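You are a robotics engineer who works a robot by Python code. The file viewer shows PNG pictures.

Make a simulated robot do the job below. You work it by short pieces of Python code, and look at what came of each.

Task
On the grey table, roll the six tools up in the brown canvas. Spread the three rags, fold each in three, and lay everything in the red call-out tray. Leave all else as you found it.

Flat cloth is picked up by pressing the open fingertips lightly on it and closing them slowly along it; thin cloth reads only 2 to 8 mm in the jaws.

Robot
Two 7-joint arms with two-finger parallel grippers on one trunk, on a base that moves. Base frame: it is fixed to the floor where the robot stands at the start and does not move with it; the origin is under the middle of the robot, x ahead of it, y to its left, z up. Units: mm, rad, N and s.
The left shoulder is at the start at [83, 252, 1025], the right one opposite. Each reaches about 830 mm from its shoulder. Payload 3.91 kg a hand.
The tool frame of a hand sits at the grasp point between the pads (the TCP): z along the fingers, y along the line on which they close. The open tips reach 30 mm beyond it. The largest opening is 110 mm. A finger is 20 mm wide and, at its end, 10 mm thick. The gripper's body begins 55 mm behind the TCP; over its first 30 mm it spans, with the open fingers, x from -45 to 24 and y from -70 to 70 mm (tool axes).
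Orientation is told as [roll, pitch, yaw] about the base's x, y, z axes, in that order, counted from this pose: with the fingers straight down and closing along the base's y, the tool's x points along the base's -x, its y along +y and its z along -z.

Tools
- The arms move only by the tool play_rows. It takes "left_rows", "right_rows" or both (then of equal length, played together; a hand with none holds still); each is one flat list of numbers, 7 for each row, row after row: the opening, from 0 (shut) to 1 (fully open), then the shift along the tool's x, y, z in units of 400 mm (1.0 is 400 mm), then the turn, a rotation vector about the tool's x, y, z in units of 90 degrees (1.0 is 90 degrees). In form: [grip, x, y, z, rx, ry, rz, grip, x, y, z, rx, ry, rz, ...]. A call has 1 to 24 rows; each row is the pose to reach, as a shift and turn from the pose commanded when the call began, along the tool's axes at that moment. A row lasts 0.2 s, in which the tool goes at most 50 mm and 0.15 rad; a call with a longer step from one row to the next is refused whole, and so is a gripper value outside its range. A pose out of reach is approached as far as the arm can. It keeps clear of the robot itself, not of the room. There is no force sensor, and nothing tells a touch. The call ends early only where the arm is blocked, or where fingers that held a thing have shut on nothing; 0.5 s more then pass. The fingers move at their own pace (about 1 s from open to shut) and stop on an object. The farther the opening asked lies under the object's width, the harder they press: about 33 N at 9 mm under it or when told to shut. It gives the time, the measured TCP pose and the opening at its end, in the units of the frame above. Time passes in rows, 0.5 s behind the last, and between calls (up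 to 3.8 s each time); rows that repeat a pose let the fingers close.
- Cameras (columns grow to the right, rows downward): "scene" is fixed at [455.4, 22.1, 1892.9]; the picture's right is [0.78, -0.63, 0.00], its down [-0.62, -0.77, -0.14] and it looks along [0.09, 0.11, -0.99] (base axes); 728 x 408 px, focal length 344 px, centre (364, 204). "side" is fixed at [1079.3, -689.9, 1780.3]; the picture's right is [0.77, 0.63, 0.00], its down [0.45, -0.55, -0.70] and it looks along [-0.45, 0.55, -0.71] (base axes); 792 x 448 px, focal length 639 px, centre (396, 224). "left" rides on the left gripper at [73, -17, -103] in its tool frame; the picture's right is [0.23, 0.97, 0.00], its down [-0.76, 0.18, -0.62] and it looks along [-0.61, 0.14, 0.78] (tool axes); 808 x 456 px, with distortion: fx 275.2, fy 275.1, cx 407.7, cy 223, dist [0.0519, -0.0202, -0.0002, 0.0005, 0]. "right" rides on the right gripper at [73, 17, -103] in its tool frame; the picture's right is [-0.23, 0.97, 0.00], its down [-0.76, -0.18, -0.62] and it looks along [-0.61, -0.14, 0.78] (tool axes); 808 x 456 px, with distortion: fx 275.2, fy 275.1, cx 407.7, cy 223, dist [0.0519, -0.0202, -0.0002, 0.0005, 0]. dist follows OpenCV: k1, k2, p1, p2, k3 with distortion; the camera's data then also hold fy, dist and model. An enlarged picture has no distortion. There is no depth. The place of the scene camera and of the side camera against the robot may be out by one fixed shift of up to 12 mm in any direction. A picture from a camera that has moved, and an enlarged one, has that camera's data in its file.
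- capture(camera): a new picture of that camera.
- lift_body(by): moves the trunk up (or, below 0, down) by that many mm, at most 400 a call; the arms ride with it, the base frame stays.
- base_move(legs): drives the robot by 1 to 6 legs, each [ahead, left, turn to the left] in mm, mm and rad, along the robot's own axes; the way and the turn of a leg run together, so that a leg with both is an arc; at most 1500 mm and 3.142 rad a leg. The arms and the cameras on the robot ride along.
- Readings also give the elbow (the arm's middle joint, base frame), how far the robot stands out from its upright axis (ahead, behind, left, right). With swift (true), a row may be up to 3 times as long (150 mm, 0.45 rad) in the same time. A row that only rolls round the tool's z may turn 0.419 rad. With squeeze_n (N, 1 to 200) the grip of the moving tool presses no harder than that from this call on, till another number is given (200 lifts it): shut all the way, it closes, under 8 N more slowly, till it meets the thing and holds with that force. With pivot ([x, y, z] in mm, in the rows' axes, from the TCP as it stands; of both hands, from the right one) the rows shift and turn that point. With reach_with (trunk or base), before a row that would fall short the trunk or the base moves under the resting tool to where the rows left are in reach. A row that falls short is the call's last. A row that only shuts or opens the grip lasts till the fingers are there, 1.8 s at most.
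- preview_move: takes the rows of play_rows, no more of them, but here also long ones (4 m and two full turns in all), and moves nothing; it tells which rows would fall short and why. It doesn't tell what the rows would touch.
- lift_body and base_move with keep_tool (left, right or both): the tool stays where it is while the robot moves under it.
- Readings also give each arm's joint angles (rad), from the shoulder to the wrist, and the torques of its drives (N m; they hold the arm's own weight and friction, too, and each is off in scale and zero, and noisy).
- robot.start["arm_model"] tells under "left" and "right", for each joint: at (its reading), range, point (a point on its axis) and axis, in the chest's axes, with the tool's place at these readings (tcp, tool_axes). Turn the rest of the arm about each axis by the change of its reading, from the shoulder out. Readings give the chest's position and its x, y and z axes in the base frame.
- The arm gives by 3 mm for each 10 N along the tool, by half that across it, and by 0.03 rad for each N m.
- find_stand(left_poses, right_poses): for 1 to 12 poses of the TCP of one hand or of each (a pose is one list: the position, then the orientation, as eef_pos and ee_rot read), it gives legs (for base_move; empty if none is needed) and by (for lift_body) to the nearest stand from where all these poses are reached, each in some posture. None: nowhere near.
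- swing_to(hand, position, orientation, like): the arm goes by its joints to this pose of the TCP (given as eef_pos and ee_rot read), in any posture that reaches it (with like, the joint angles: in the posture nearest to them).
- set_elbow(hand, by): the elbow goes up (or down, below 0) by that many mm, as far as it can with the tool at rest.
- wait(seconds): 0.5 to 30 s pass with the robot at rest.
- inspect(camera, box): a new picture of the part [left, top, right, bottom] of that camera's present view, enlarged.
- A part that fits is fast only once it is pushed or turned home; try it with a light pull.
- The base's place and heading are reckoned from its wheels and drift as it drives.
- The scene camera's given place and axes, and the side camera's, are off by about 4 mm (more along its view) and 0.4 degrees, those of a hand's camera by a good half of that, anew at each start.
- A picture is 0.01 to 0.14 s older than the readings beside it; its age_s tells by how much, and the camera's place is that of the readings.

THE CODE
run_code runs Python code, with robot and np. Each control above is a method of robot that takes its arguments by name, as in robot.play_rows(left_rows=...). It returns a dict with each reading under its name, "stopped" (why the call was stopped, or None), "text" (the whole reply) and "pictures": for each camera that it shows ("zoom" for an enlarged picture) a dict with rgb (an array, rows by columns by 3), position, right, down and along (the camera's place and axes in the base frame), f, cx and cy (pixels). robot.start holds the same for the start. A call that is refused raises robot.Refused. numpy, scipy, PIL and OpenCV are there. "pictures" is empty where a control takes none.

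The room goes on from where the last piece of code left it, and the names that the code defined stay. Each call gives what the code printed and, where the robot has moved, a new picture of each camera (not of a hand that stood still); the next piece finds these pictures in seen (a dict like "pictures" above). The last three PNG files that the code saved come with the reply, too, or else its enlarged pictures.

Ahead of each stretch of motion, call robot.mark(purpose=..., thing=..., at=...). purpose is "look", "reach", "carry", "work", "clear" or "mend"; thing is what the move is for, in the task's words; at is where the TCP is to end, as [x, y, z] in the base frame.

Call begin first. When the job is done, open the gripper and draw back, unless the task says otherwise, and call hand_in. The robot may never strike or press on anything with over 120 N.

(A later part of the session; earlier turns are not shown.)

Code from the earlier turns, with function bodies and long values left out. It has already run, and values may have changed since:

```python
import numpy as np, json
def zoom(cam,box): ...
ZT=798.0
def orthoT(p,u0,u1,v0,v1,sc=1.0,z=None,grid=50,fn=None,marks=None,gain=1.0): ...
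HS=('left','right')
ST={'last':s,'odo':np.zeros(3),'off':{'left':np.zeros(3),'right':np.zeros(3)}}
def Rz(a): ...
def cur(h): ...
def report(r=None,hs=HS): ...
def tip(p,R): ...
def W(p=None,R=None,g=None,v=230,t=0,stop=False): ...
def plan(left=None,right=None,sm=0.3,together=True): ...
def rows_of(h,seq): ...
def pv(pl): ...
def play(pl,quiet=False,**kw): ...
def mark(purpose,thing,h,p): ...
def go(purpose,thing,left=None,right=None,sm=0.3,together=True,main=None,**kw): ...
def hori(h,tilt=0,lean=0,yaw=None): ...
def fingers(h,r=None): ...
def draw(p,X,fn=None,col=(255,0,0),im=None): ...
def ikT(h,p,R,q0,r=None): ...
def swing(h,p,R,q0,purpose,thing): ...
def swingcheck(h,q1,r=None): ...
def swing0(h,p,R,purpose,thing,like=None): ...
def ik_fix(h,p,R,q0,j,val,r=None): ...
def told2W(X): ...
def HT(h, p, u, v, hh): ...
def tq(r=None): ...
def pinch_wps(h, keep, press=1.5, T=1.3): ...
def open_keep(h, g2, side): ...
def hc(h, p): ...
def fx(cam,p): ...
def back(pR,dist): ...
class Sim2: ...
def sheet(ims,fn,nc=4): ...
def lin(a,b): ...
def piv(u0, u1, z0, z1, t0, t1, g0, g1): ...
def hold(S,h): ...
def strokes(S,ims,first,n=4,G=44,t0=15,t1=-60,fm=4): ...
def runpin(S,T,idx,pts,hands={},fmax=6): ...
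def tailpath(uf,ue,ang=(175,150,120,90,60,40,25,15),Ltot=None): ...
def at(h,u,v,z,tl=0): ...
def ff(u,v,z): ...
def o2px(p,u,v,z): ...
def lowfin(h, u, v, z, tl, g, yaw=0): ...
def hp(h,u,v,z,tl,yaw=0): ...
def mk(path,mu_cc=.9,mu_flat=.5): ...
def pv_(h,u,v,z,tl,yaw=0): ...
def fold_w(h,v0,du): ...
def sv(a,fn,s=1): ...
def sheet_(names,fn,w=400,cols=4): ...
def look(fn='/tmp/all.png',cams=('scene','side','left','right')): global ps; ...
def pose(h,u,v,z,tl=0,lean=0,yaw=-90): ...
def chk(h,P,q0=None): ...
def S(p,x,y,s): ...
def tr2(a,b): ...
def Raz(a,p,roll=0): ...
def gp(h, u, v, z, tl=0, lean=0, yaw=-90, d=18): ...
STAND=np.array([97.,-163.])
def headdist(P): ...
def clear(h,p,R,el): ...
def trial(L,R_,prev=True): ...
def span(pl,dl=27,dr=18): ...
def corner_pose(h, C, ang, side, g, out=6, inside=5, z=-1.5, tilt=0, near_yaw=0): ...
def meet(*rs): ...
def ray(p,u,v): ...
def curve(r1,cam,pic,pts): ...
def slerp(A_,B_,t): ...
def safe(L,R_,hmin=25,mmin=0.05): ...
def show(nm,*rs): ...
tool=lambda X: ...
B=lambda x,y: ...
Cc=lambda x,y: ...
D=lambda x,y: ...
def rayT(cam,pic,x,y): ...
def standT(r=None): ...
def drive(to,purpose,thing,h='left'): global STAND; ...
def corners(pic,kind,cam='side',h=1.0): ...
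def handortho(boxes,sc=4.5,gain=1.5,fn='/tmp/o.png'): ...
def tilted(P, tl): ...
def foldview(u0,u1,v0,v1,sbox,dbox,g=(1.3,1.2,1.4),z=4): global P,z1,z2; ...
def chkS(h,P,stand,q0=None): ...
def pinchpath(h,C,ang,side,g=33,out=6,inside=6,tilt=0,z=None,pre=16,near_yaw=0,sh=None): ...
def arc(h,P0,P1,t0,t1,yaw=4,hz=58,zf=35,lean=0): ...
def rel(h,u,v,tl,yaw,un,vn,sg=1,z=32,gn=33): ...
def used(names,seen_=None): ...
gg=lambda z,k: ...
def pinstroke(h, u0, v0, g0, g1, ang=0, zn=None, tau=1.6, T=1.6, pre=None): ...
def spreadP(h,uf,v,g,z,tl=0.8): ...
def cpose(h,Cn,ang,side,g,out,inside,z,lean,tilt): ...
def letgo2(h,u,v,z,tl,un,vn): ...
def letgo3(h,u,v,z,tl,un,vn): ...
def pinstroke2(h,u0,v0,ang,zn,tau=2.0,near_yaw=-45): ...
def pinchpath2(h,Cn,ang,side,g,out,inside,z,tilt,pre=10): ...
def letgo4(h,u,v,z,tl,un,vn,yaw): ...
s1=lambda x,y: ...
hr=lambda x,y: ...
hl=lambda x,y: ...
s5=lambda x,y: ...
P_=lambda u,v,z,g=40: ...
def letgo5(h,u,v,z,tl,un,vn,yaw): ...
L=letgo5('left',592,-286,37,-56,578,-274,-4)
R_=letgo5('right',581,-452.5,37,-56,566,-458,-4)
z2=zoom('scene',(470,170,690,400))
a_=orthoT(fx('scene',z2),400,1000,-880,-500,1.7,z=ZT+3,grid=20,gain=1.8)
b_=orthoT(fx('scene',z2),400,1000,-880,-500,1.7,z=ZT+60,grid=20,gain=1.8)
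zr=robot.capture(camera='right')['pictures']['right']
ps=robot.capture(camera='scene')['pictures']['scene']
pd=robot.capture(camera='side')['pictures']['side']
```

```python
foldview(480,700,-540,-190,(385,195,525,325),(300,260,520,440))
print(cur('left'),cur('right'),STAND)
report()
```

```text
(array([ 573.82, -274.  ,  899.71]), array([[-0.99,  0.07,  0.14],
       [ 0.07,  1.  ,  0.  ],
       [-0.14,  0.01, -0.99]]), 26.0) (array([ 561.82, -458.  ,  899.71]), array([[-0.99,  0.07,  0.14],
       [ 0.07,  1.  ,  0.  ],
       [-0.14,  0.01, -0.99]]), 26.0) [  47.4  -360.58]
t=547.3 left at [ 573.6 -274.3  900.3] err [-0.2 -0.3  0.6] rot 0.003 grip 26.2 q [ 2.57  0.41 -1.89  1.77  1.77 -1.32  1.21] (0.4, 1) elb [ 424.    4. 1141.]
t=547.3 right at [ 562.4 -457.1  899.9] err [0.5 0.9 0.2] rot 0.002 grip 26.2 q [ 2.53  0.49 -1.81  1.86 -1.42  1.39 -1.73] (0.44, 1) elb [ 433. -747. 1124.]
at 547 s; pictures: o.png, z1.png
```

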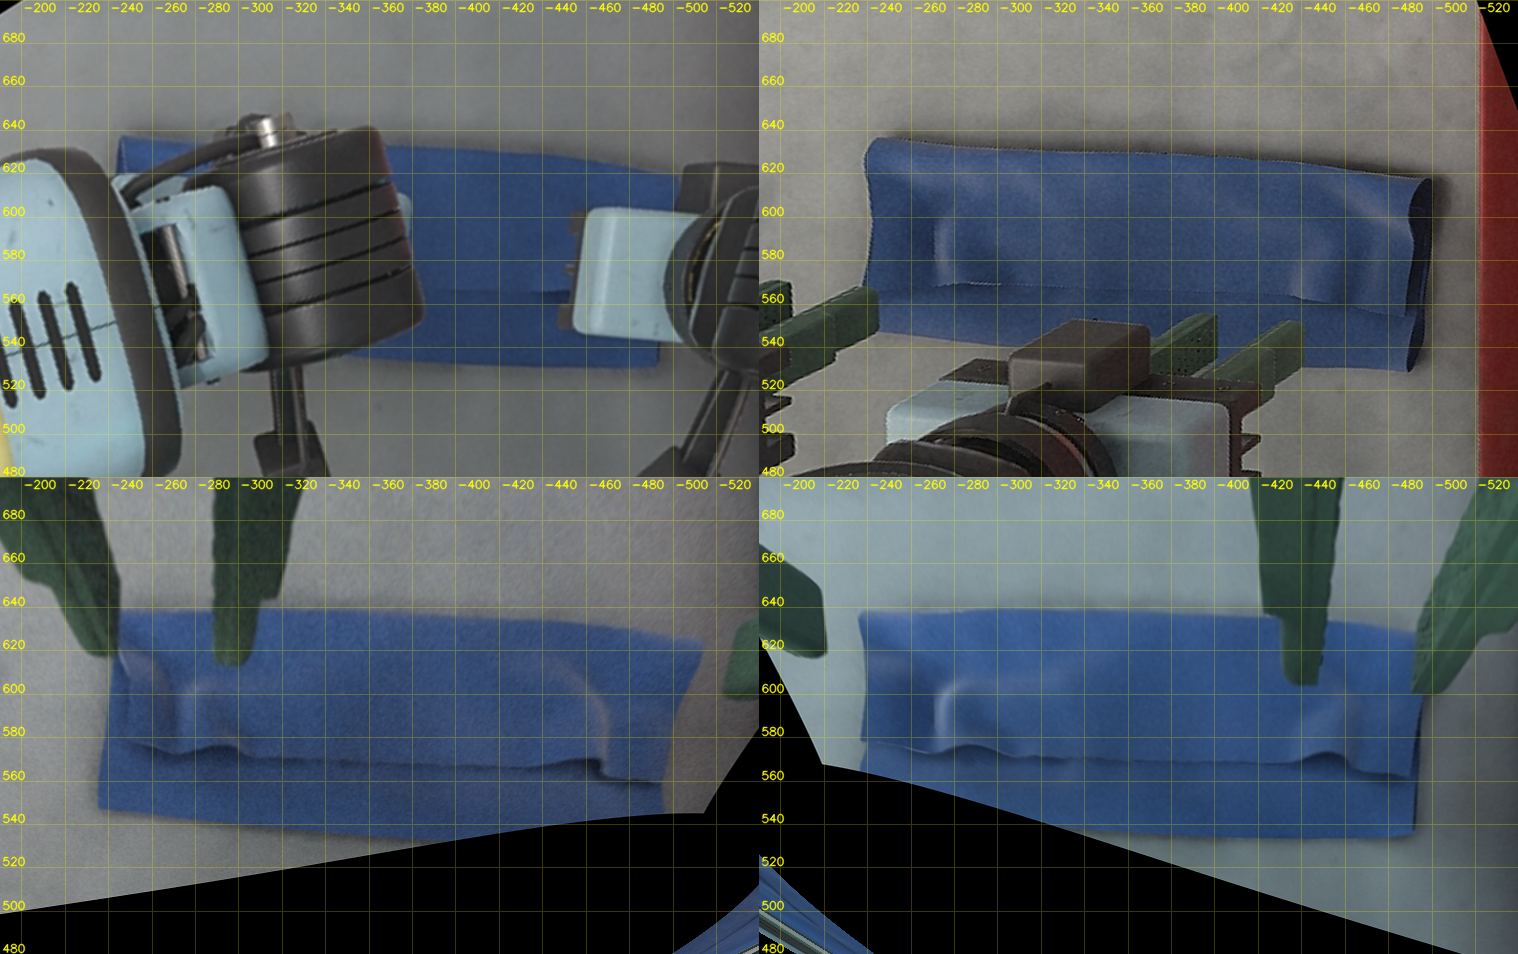

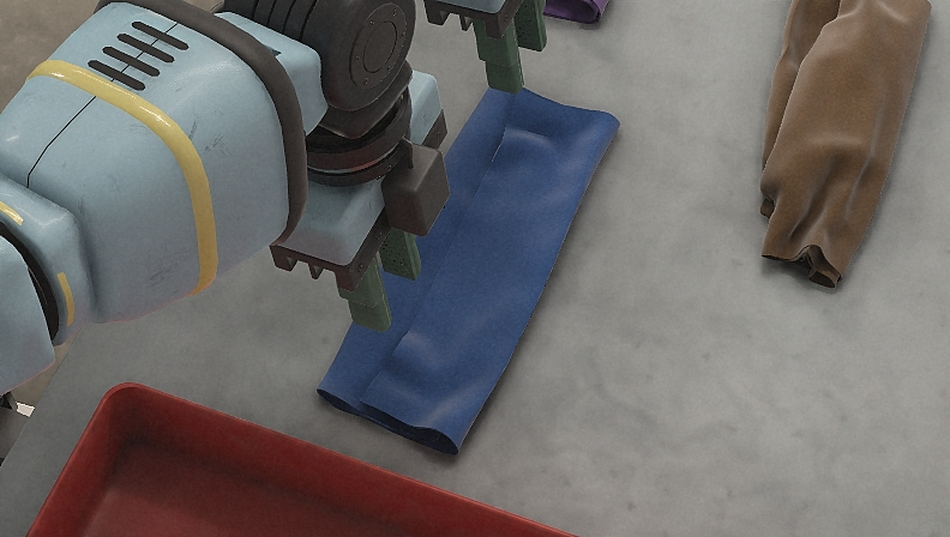

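```python
z=zoom('scene',(470,170,728,408)); sv(np.clip(z['rgb']*1.5,0,255),'/tmp/a.png',1.2); print(z['rgb'].shape)
for x,y in [(653,303),(628,356),(640,330)]:
    o,d=rayT('scene',ps,x,y); print((o+d*(0-o[2])/d[2]).round())
for x,y in [(653,303),(728,313)]:
    o,d=rayT('scene',ps,x,y); print([(o+d*(zz-o[2])/d[2]).round() for zz in (0,300,600)])
r=ST['last']; print({k:r[k] for k in r if k not in('pictures','text')})
```

```text
(408, 728, 3)
[ 1029. -1557.     0.]
[  716. -1563.     0.]
[  867. -1559.    -0.]
[array([ 1029., -1557.,     0.]), array([  934., -1329.,   300.]), array([  840., -1101.,   600.])]
[array([ 1195., -1914.,    -0.]), array([ 1073., -1629.,   300.]), array([  952., -1344.,   600.])]
{'stopped': None, 'clock': 547.3, 'left_eef_pos': [631.4, -75.0, 899.3], 'left_ee_rot': [0.007, -0.14, 0.258], 'left_gripper_width': 26.2, 'left_joint angles': [2.567, 0.414, -1.887, 1.766, 1.77, -1.319, 1.208], 'left_joint torques': [16.63, 0.87, 8.82, -1.92, -0.08, -0.19, 0.07], 'left_elbow': [399.9, 140.0, 1139.9], 'right_eef_pos': [673.1, -246.5, 902.9], 'right_ee_rot': [0.011, -0.14, 0.258], 'right_gripper_width': 26.2, 'right_joint angles': [2.527, 0.492, -1.808, 1.861, -1.422, 1.393, -1.728], 'right_joint torques': [16.09, -0.01, 8.22, -1.5, -0.2, -0.21, -0.03], 'right_elbow': [644.1, -562.1, 1127.0], "left joints allow a turn about the tool's z of": [4.189, -1.92], "right joints allow a turn about the tool's z of": [4.887, -1.222], 'trunk travel left (down, up)': [-287.0, 227.0], 'robot x, y, heading': [161.1, -326.2, 0.342], 'stands out': [560.0, 320.0, 430.0, 450.0], 'chest position': [226.5, -303.0, 1037.7], 'chest axes': [[0.7786, 0.2762, -0.5635], [-0.3343, 0.9425, 0.0], [0.531, 0.1884, 0.8261]]}
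at 547 s; pictures: a.png
```

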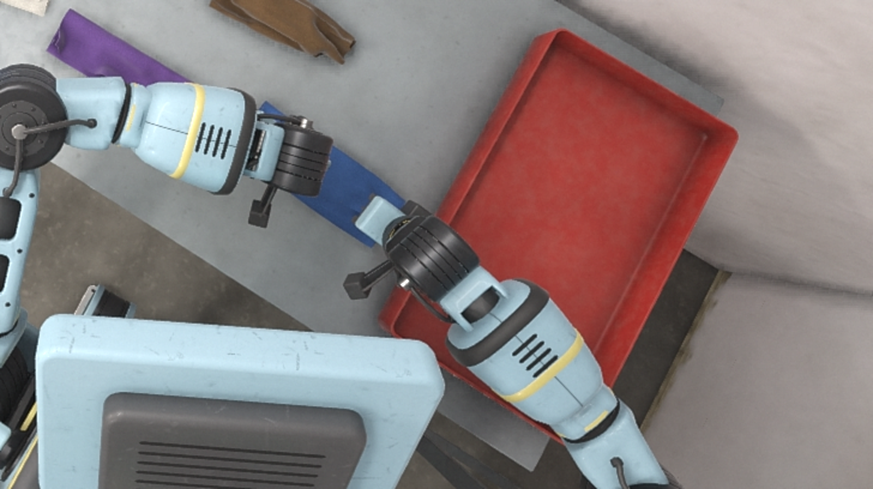

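```python
L,EL=pinchpath2('left',(594,-239),-92.7,1,40,9,0,1.5,-4,pre=22)
R_,ER=pinchpath2('right',(582,-493),87.3,1,40,9,0,0.6,-4,pre=22)
print(EL[0],ER[0])
pl=safe(L,R_)
for h,E,du,dv in (('left',EL,128,-332),('right',ER,128,-332)):
    print(chkS(h,(tip(E[0]+[du,dv,0],E[1]),E[1]),(150,-693))[1])
```

```text
[ 591.88 -283.95  799.85] [ 584.12 -448.05  798.95]
left margin (0.52, 6) head (186, 5) err 0
right margin (0.51, 6) head (140, 5) err 0
q [ 2.3   0.35 -1.78  1.53  1.64 -1.38  1.11] m (0.63, 6) err 0 0.00 elb [ 450.  -18. 1065.] wr [ 602. -283. 1019.]
q [ 2.3   0.41 -1.77  1.62 -1.52  1.4  -1.88] m (0.61, 6) err 0 0.00 elb [ 457. -720. 1060.] wr [ 594. -447. 1018.]
at 547 s; pictures: none, as the robot has not moved
```

```python
go('reach','blue rag',L,R_,squeeze_n=30)
z1=zoom('side',(300,260,520,440)); sv(np.clip(z1['rgb']*1.25,0,255),'/tmp/z1.png',1.2)
P={h:robot.capture(camera=h)['pictures'][h] for h in HS}
sv(np.vstack([np.clip(P[h]['rgb']*1.4,0,255) for h in HS]),'/tmp/h.png',1.2)
```

```text
t=551.5 left at [ 589.8 -283.9  830.7] err [ 0.  -0.   1.3] rot 0.002 grip 3.0 q [ 2.43  0.35 -1.94  1.64  1.73 -1.26  1.18] (0.54, 1) elb [ 443.  -17. 1099.]
t=551.5 right at [ 582.  -447.8  830.5] err [-0.   0.2  2. ] rot 0.006 grip 2.3 q [ 2.39  0.42 -1.87  1.73 -1.47  1.33 -1.81] (0.57, 1) elb [ 452. -724. 1085.]
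at 552 s; pictures: scene, right, left, side, z1.png, h.png
```

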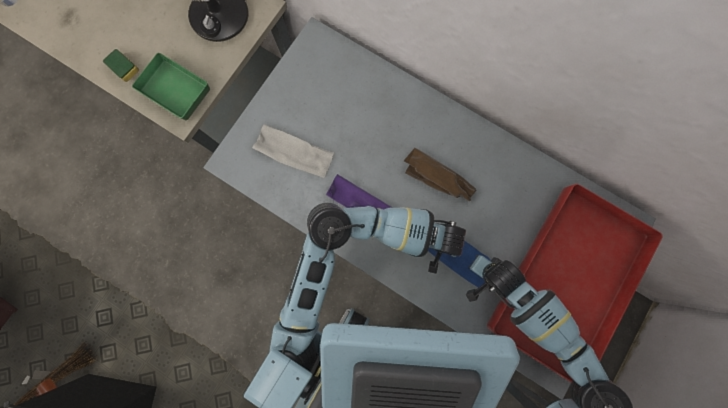

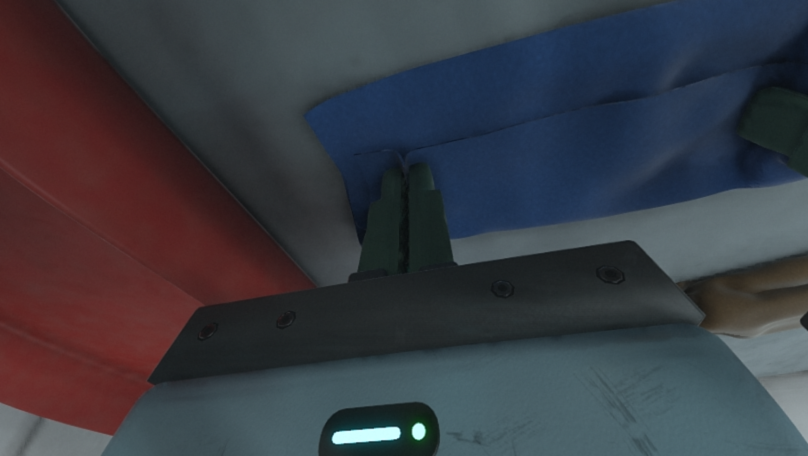

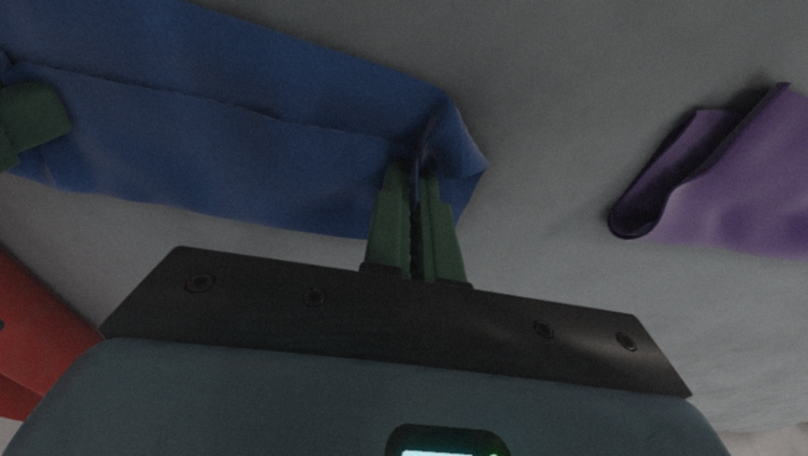

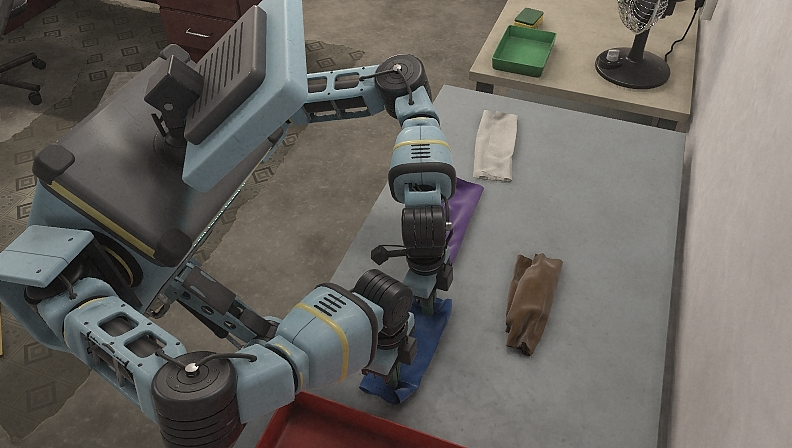

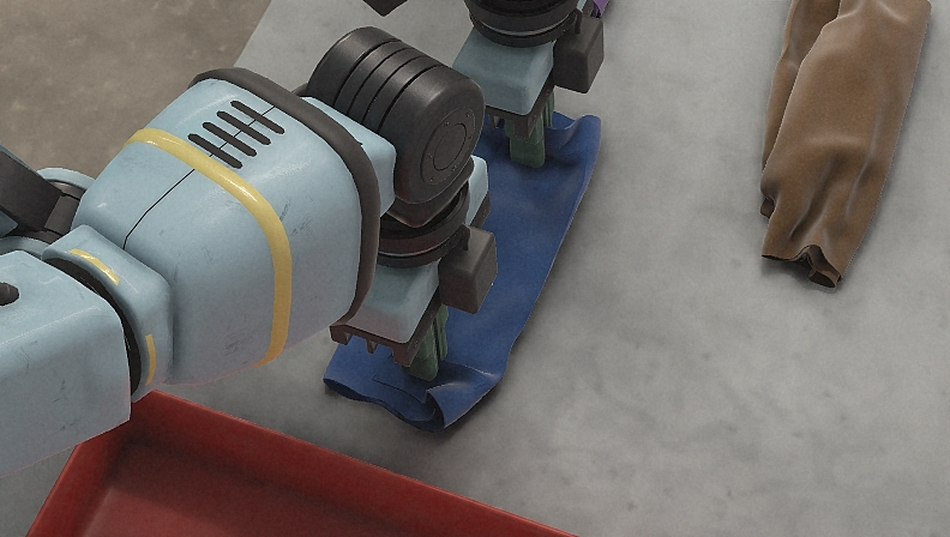

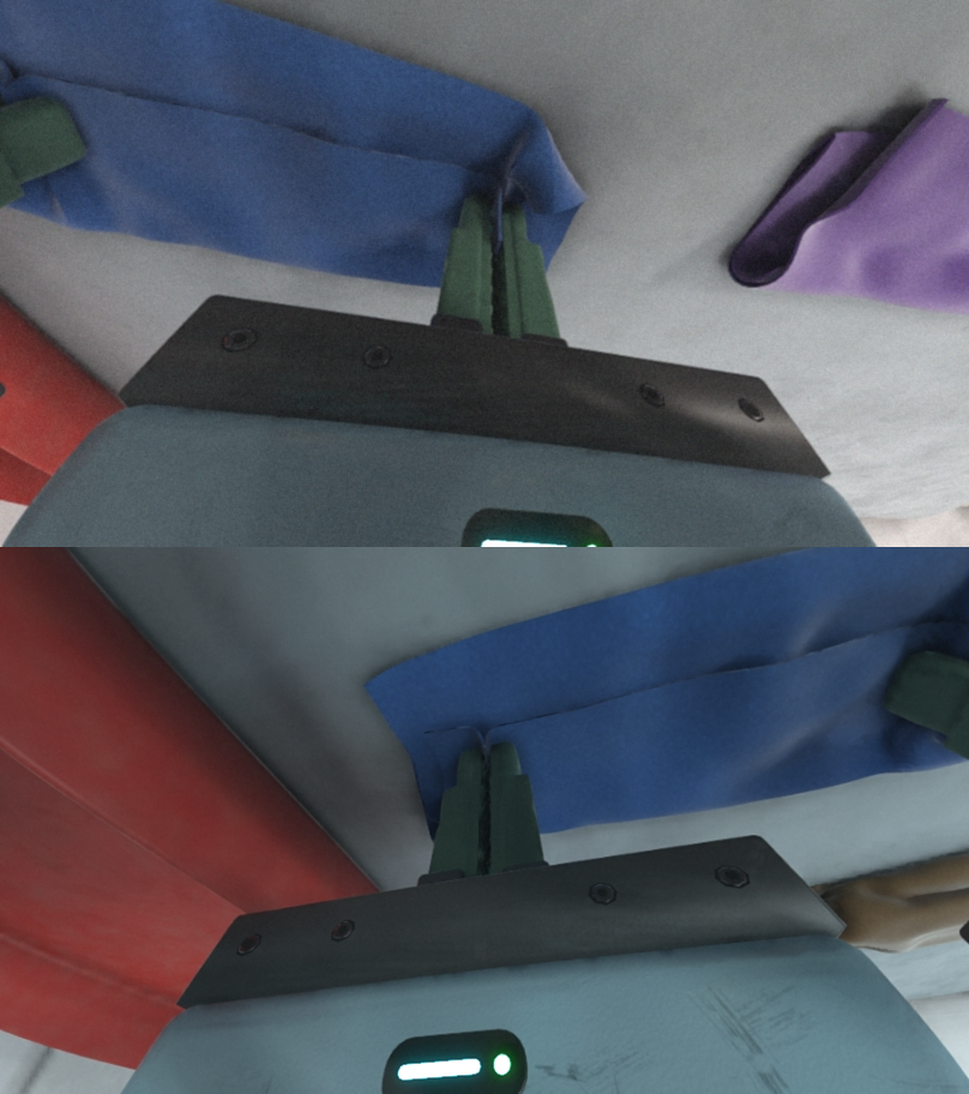

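```python
a=zoom('left',(330,70,520,250)); b=zoom('right',(290,80,480,260)); c=zoom('side',(350,350,440,420))
sv(np.hstack([np.clip(a['rgb']*2.2,0,255),np.clip(b['rgb']*2.0,0,255)]),'/tmp/h.png',1.4); sv(np.clip(c['rgb']*1.6,0,255),'/tmp/z1.png',1.6)
d=zoom('side',(400,270,490,340)); sv(np.clip(d['rgb']*1.6,0,255),'/tmp/z2.png',1.6)
```

```text
at 552 s; pictures: z1.png, z2.png
```

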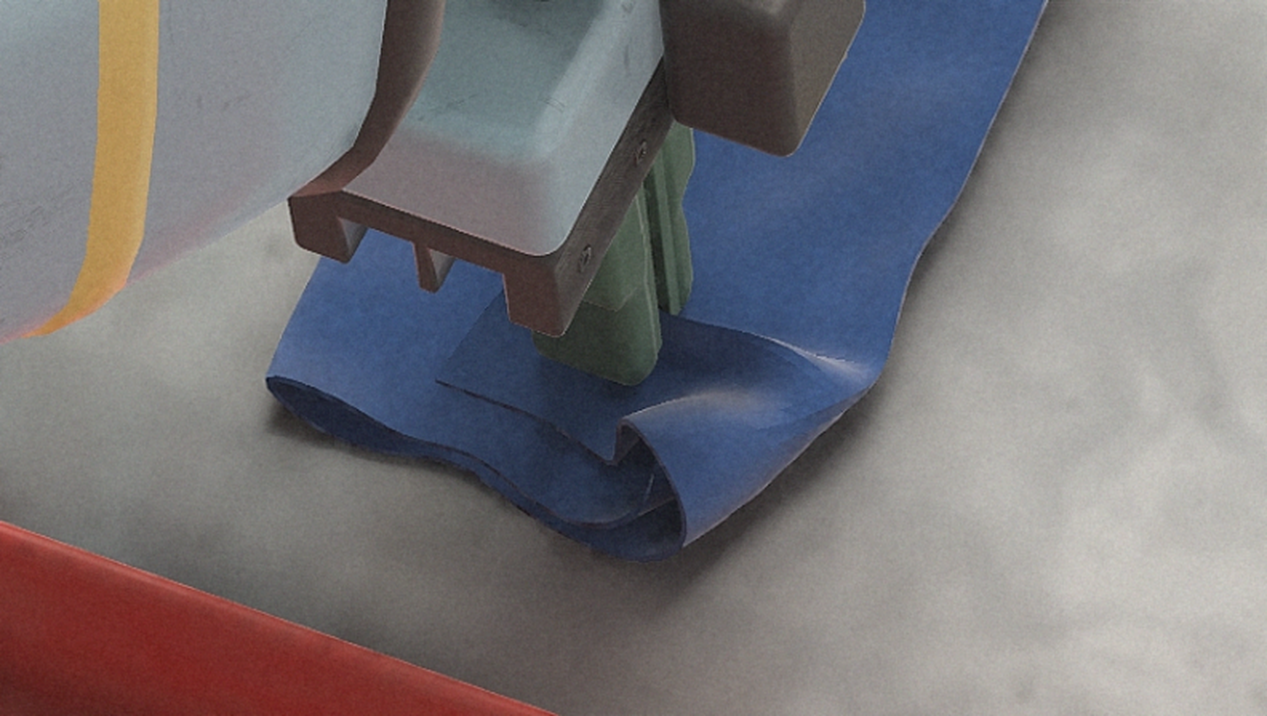

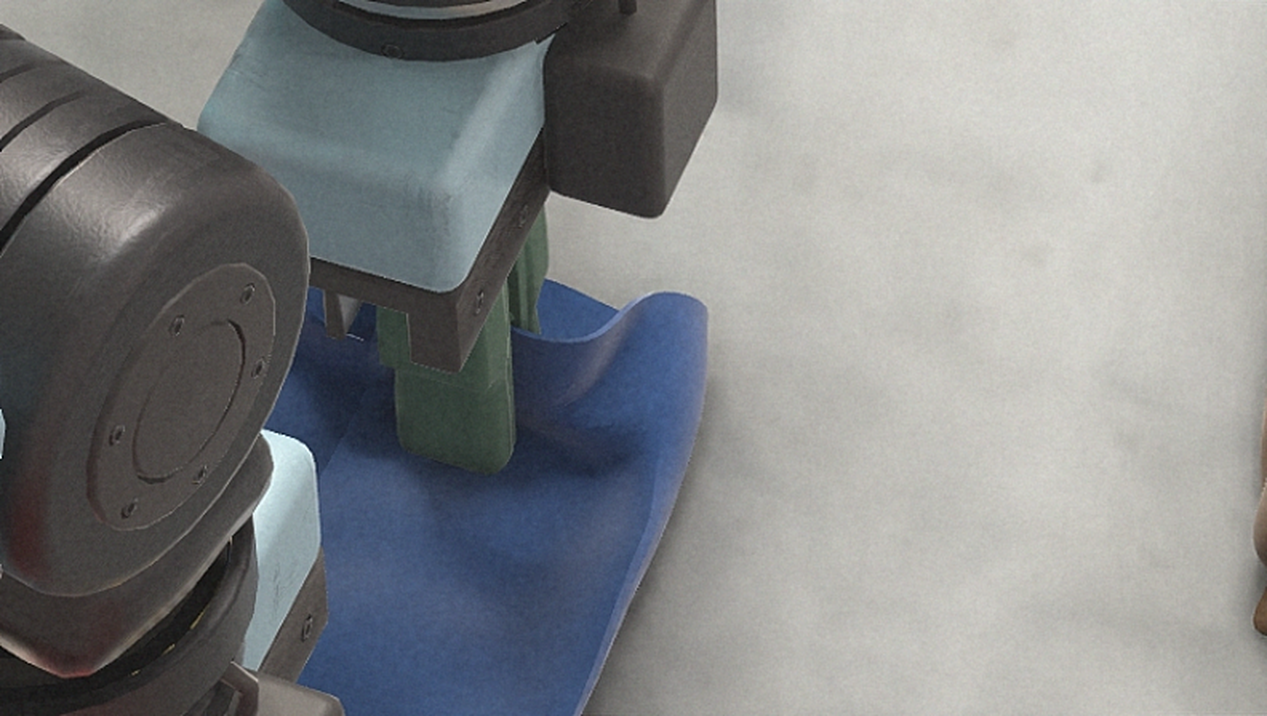

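View /tmp/h.png

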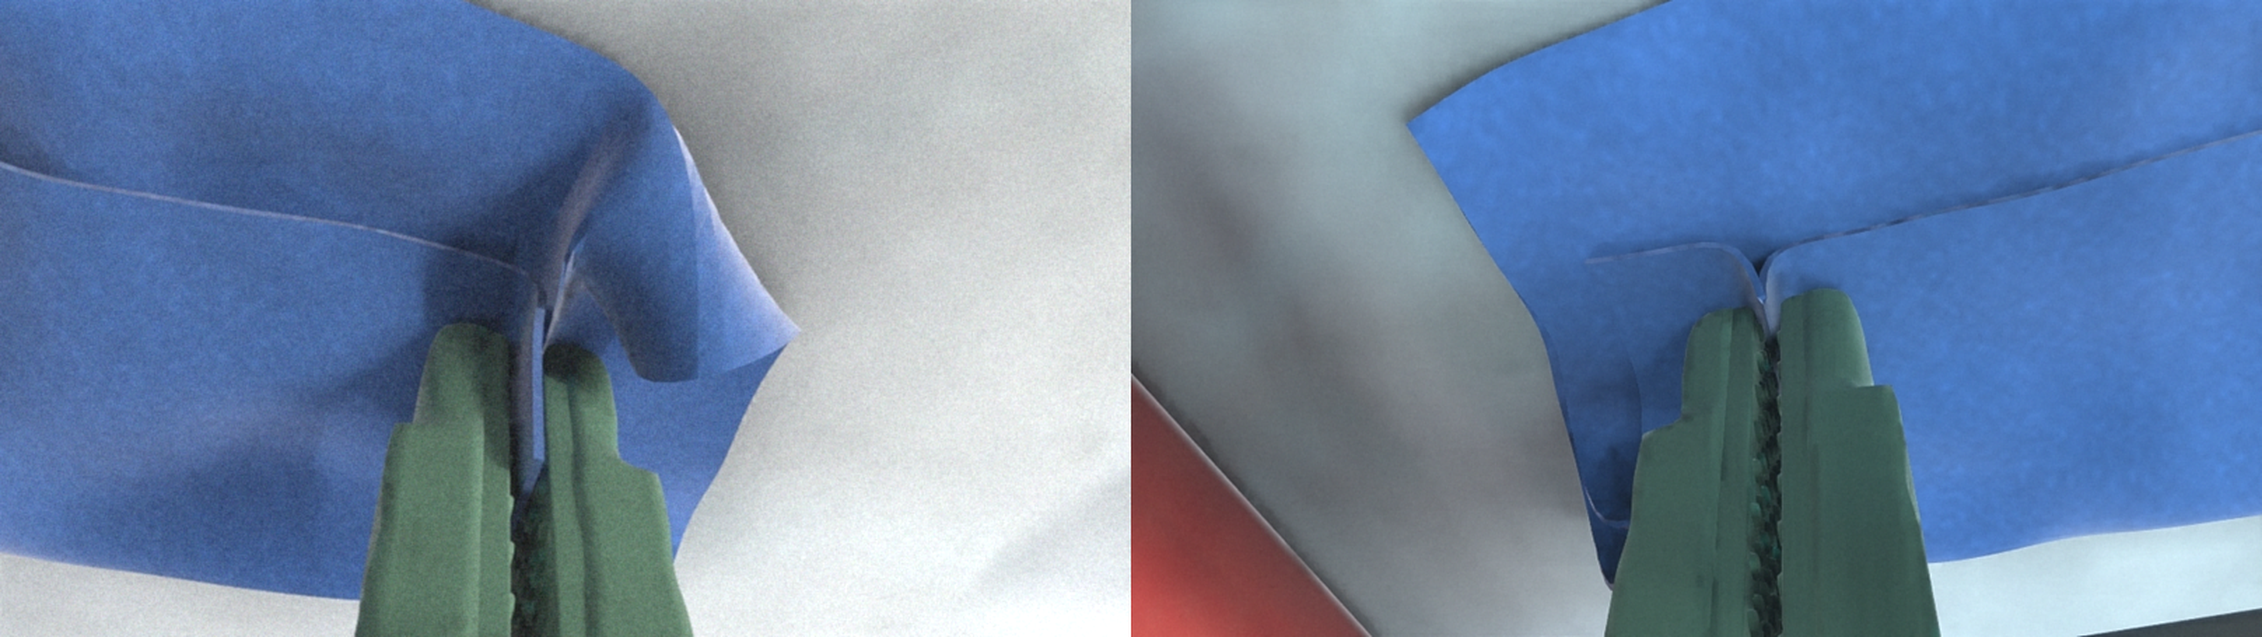

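```python
handortho({'left':(590,-270),'right':(582,-470)},gain=1.8)
c=zoom('side',(350,350,440,420))
sv(orthoT(fx('side',c),510,650,-550,-390,4.5,z=ZT+2,grid=10,gain=1.5),'/tmp/z1.png')
```

```text
at 552 s; pictures: o.png, z1.png
```

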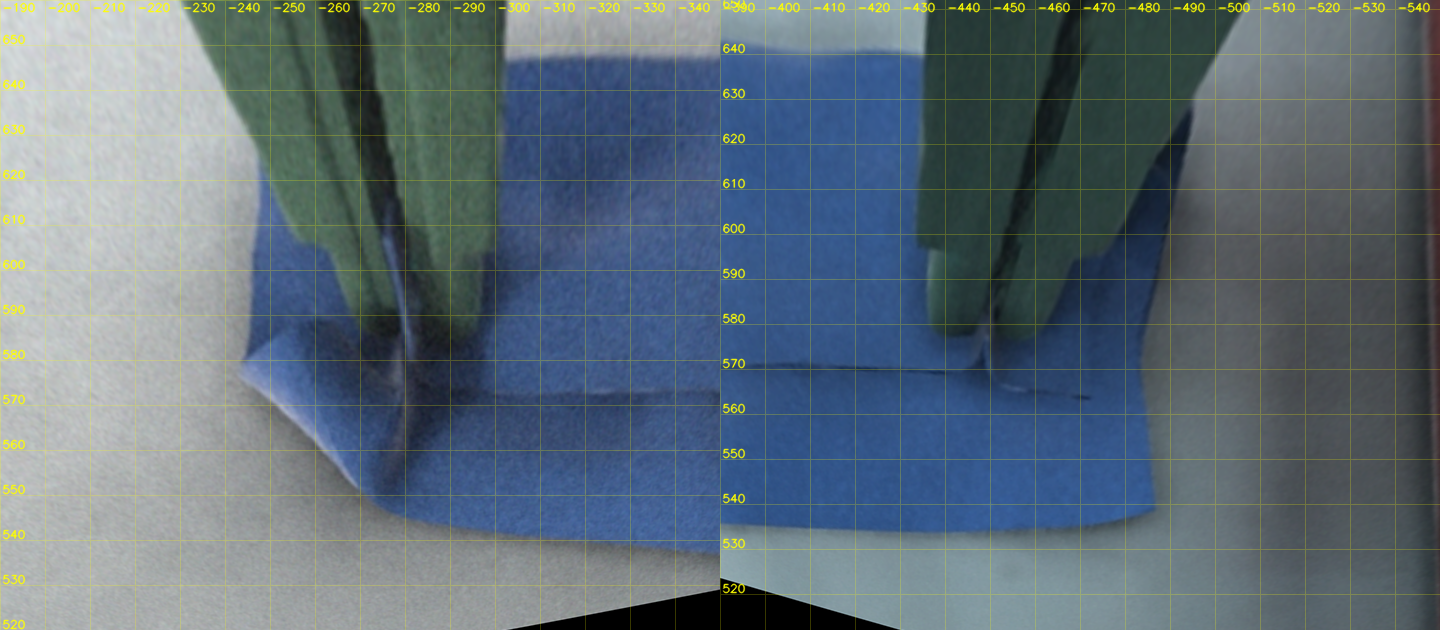

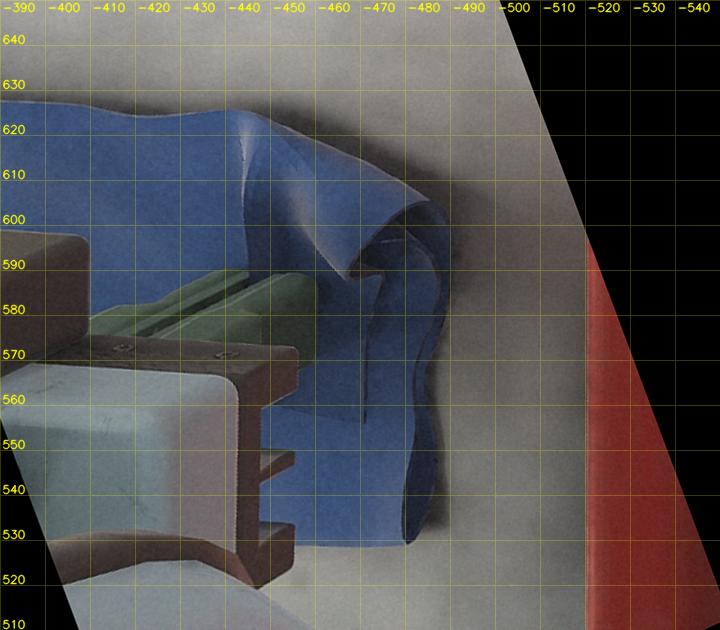

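```python
def ipose(h,I,ang,g,lean,tilt,k=0.5):
    # I: tip of the inner finger's face (u,v,z); ang: direction from the end into the strip
    _,R,e=cpose(h,(0,0),ang,1,g,0,0,0,lean,tilt); y=R[:,1]*np.sign(R[:,1]@e)
    return tip(np.array([I[0],I[1],ZT+I[2]])-y*g*k,R),R
I=(584.2,-447,1.2)
p1,R1=ipose('right',I,87.3,52,4,-4); p2,R2=ipose('right',(584.2,-449,0.8),87.3,0,4,-4)
print(p1+30*R1[:,2],p2+30*R2[:,2],cur('right')[0]+30*cur('right')[1][:,2])
R_=[W(p1,R1,52,t=1.3,stop=True)]
safe(None,R_)
go('mend','blue rag',None,R_)
handortho({'left':(590,-270),'right':(582,-470)},gain=1.8)
c=zoom('side',(350,350,440,420)); sv(np.clip(c['rgb']*1.6,0,255),'/tmp/z1.png',1.3)
```

```text
[ 582.98 -472.91  797.39] [ 584.2 -449.   798.8] [ 584.12 -448.05  798.55]
right margin (0.58, 6) head (189, 5) err 0
t=553.4 right at [ 580.6 -471.8  832.2] err [-0.2  3.1  5. ] rot 0.008 grip 51.1 q [ 2.38  0.53 -1.87  1.8  -1.48  1.26 -1.85] (0.58, 1) elb [ 438. -759. 1083.]
at 553 s; pictures: scene, right, side, o.png, z1.png
```

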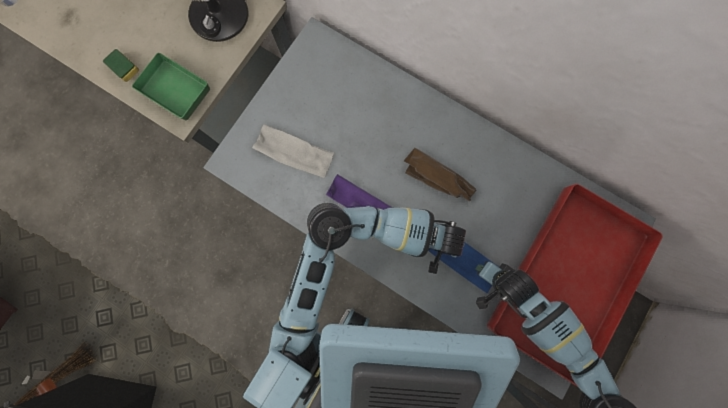

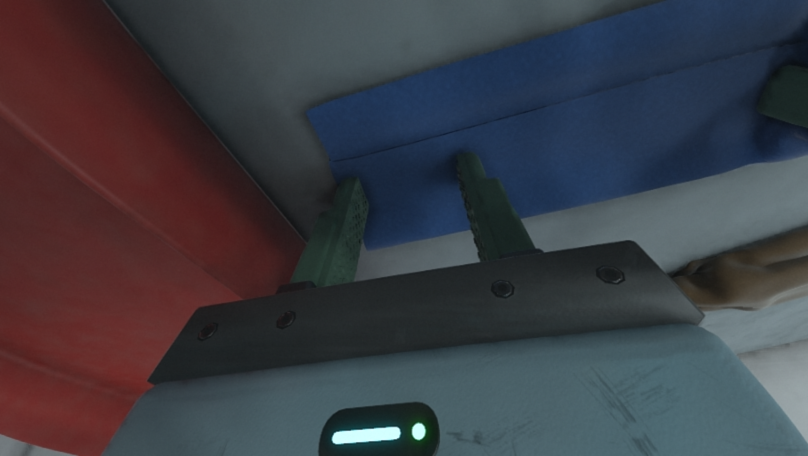

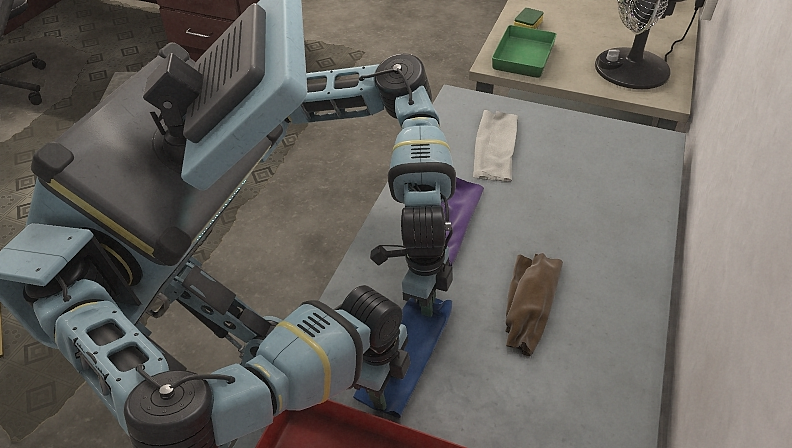

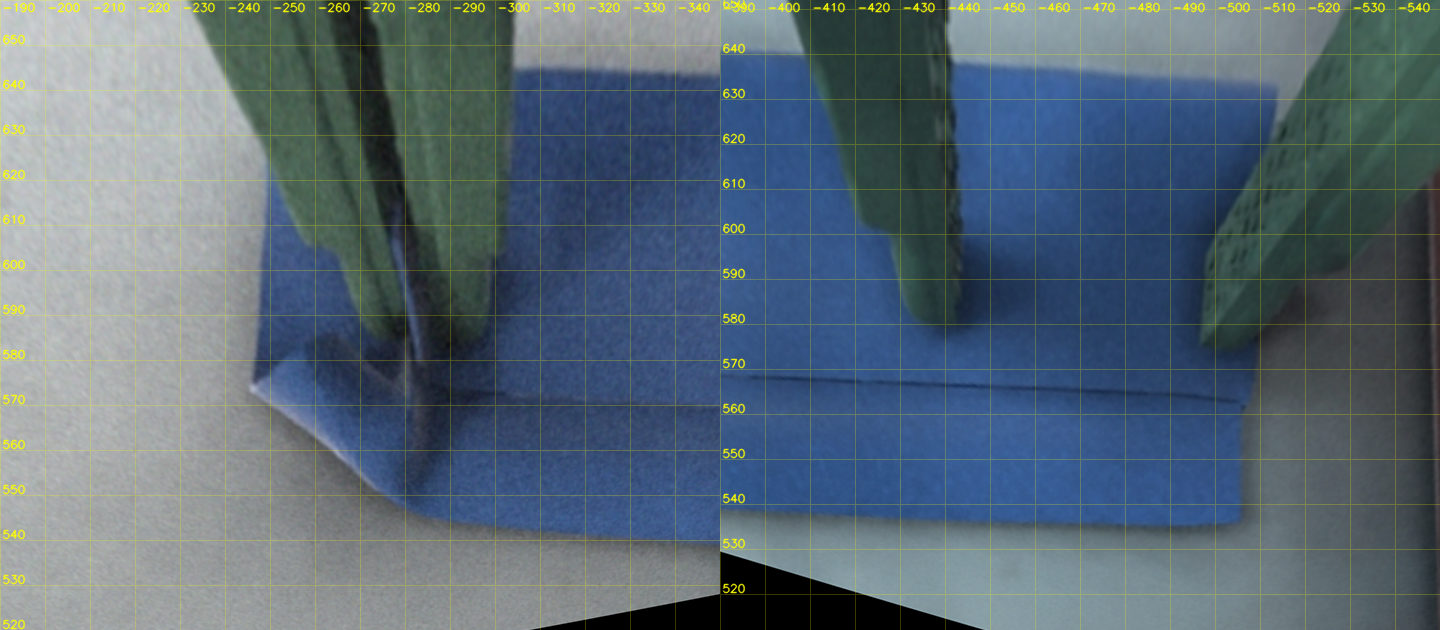

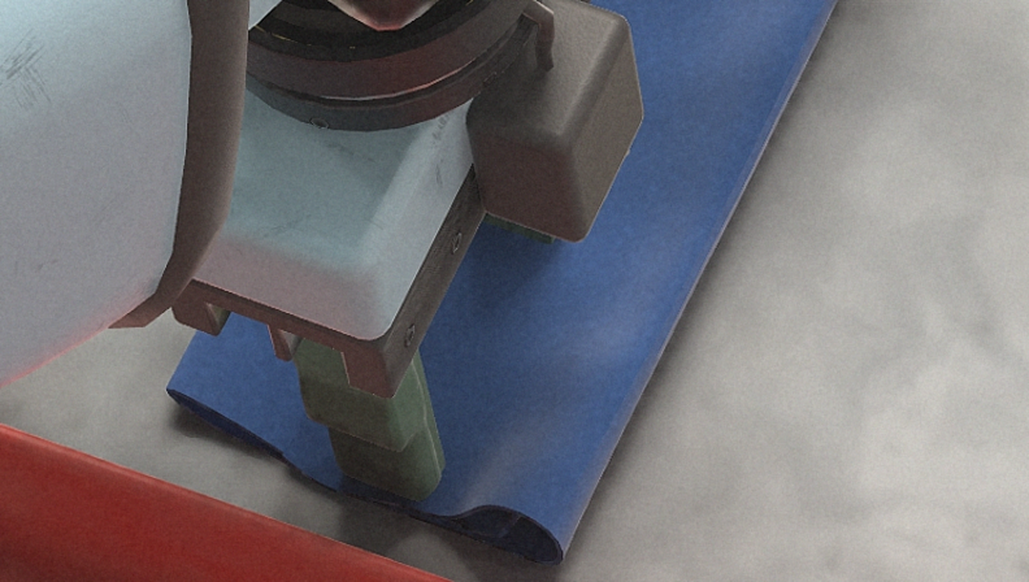

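```python
pa,Ra=ipose('right',(584,-449,11),87.3,50,4,-4); pb,Rb=ipose('right',(585,-470,11),87.3,44,4,-4); pc,Rc=ipose('right',(585,-470,1.4),87.3,44,4,-4)
R_=[W(pa,Ra,52,v=60),W(pb,Rb,44,v=70),W(pc,Rc,44,v=40,stop=True)]
safe(None,R_)
go('mend','blue rag',None,R_)
handortho({'left':(590,-270),'right':(582,-485)},gain=1.8)
c=zoom('side',(350,350,440,420)); sv(np.clip(c['rgb']*1.6,0,255),'/tmp/z1.png',1.3)
```

```text
right margin (0.59, 6) head (195, 5) err 0
t=554.6 right at [ 582.1 -493.5  829.4] err [0.3 0.4 1.7] rot 0.004 grip 44.1 q [ 2.38  0.59 -1.87  1.82 -1.49  1.27 -1.88] (0.59, 1) elb [ 431. -775. 1080.]
at 555 s; pictures: scene, right, side, o.png, z1.png
```

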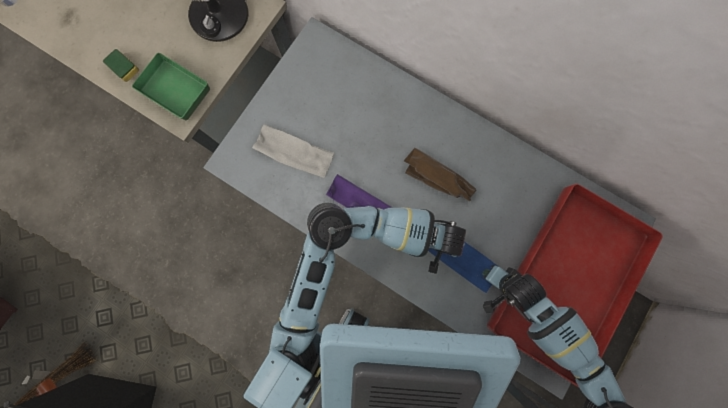

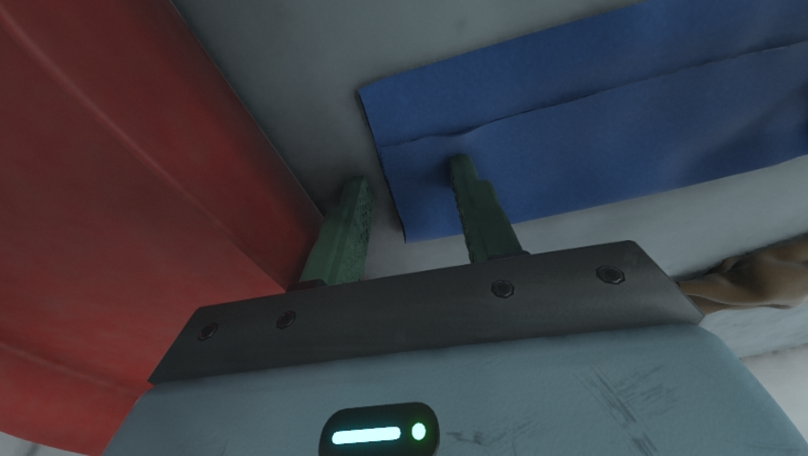

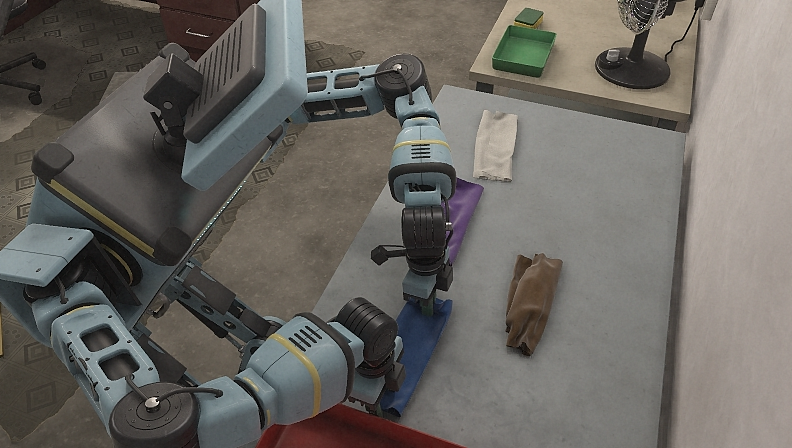

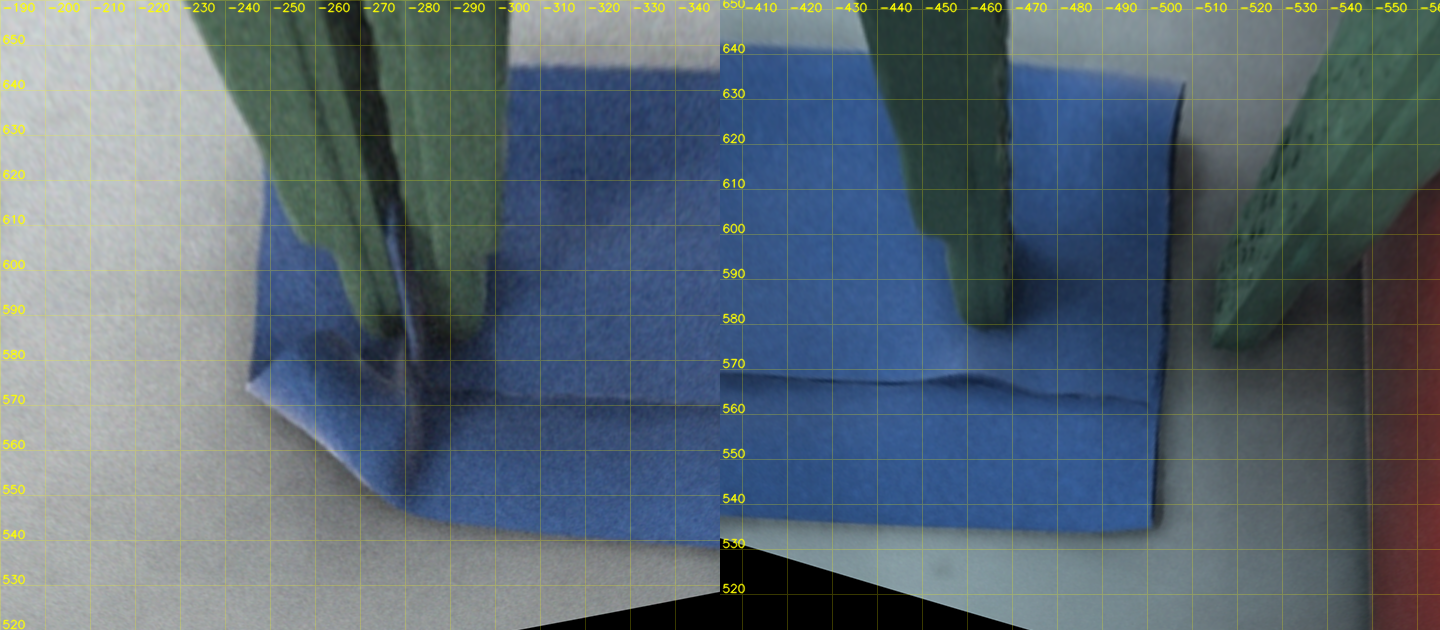

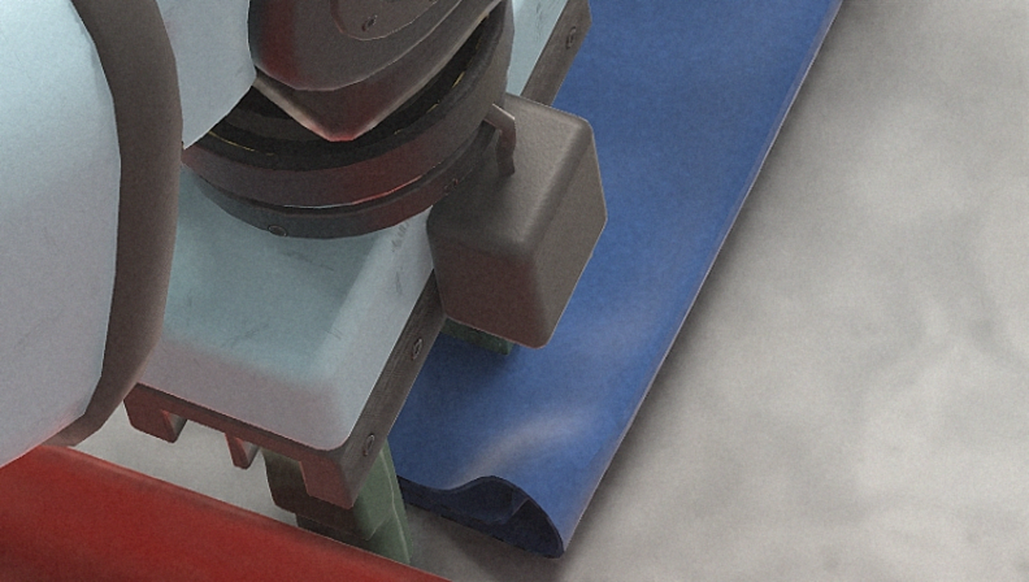

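```python
R_=[W(*ipose('right',(585,-470,1.6),87.3,34,5.5,-4),34,t=0.35),W(*ipose('right',(585,-470,1.6),87.3,19,8,-4),19,t=0.6),W(*ipose('right',(585,-471,1.2),87.3,0,8,-4),0,t=0.8,stop=True)]
safe(None,R_)
go('reach','blue rag',None,R_)
b=zoom('right',(290,80,480,260)); c=zoom('side',(350,360,440,430))
sv(np.clip(b['rgb']*2.0,0,255),'/tmp/h.png',1.2); sv(np.clip(c['rgb']*1.6,0,255),'/tmp/z1.png',1.3)
```

```text
right margin (0.62, 6) head (203, 5) err 0
t=557.0 right at [ 582.5 -475.2  829.9] err [-0.2 -0.1  1.1] rot 0.004 grip 6.7 q [ 2.35  0.58 -1.84  1.81 -1.48  1.22 -1.87] (0.61, 1) elb [ 434. -773. 1073.]
at 557 s; pictures: scene, right, side, h.png, z1.png
```

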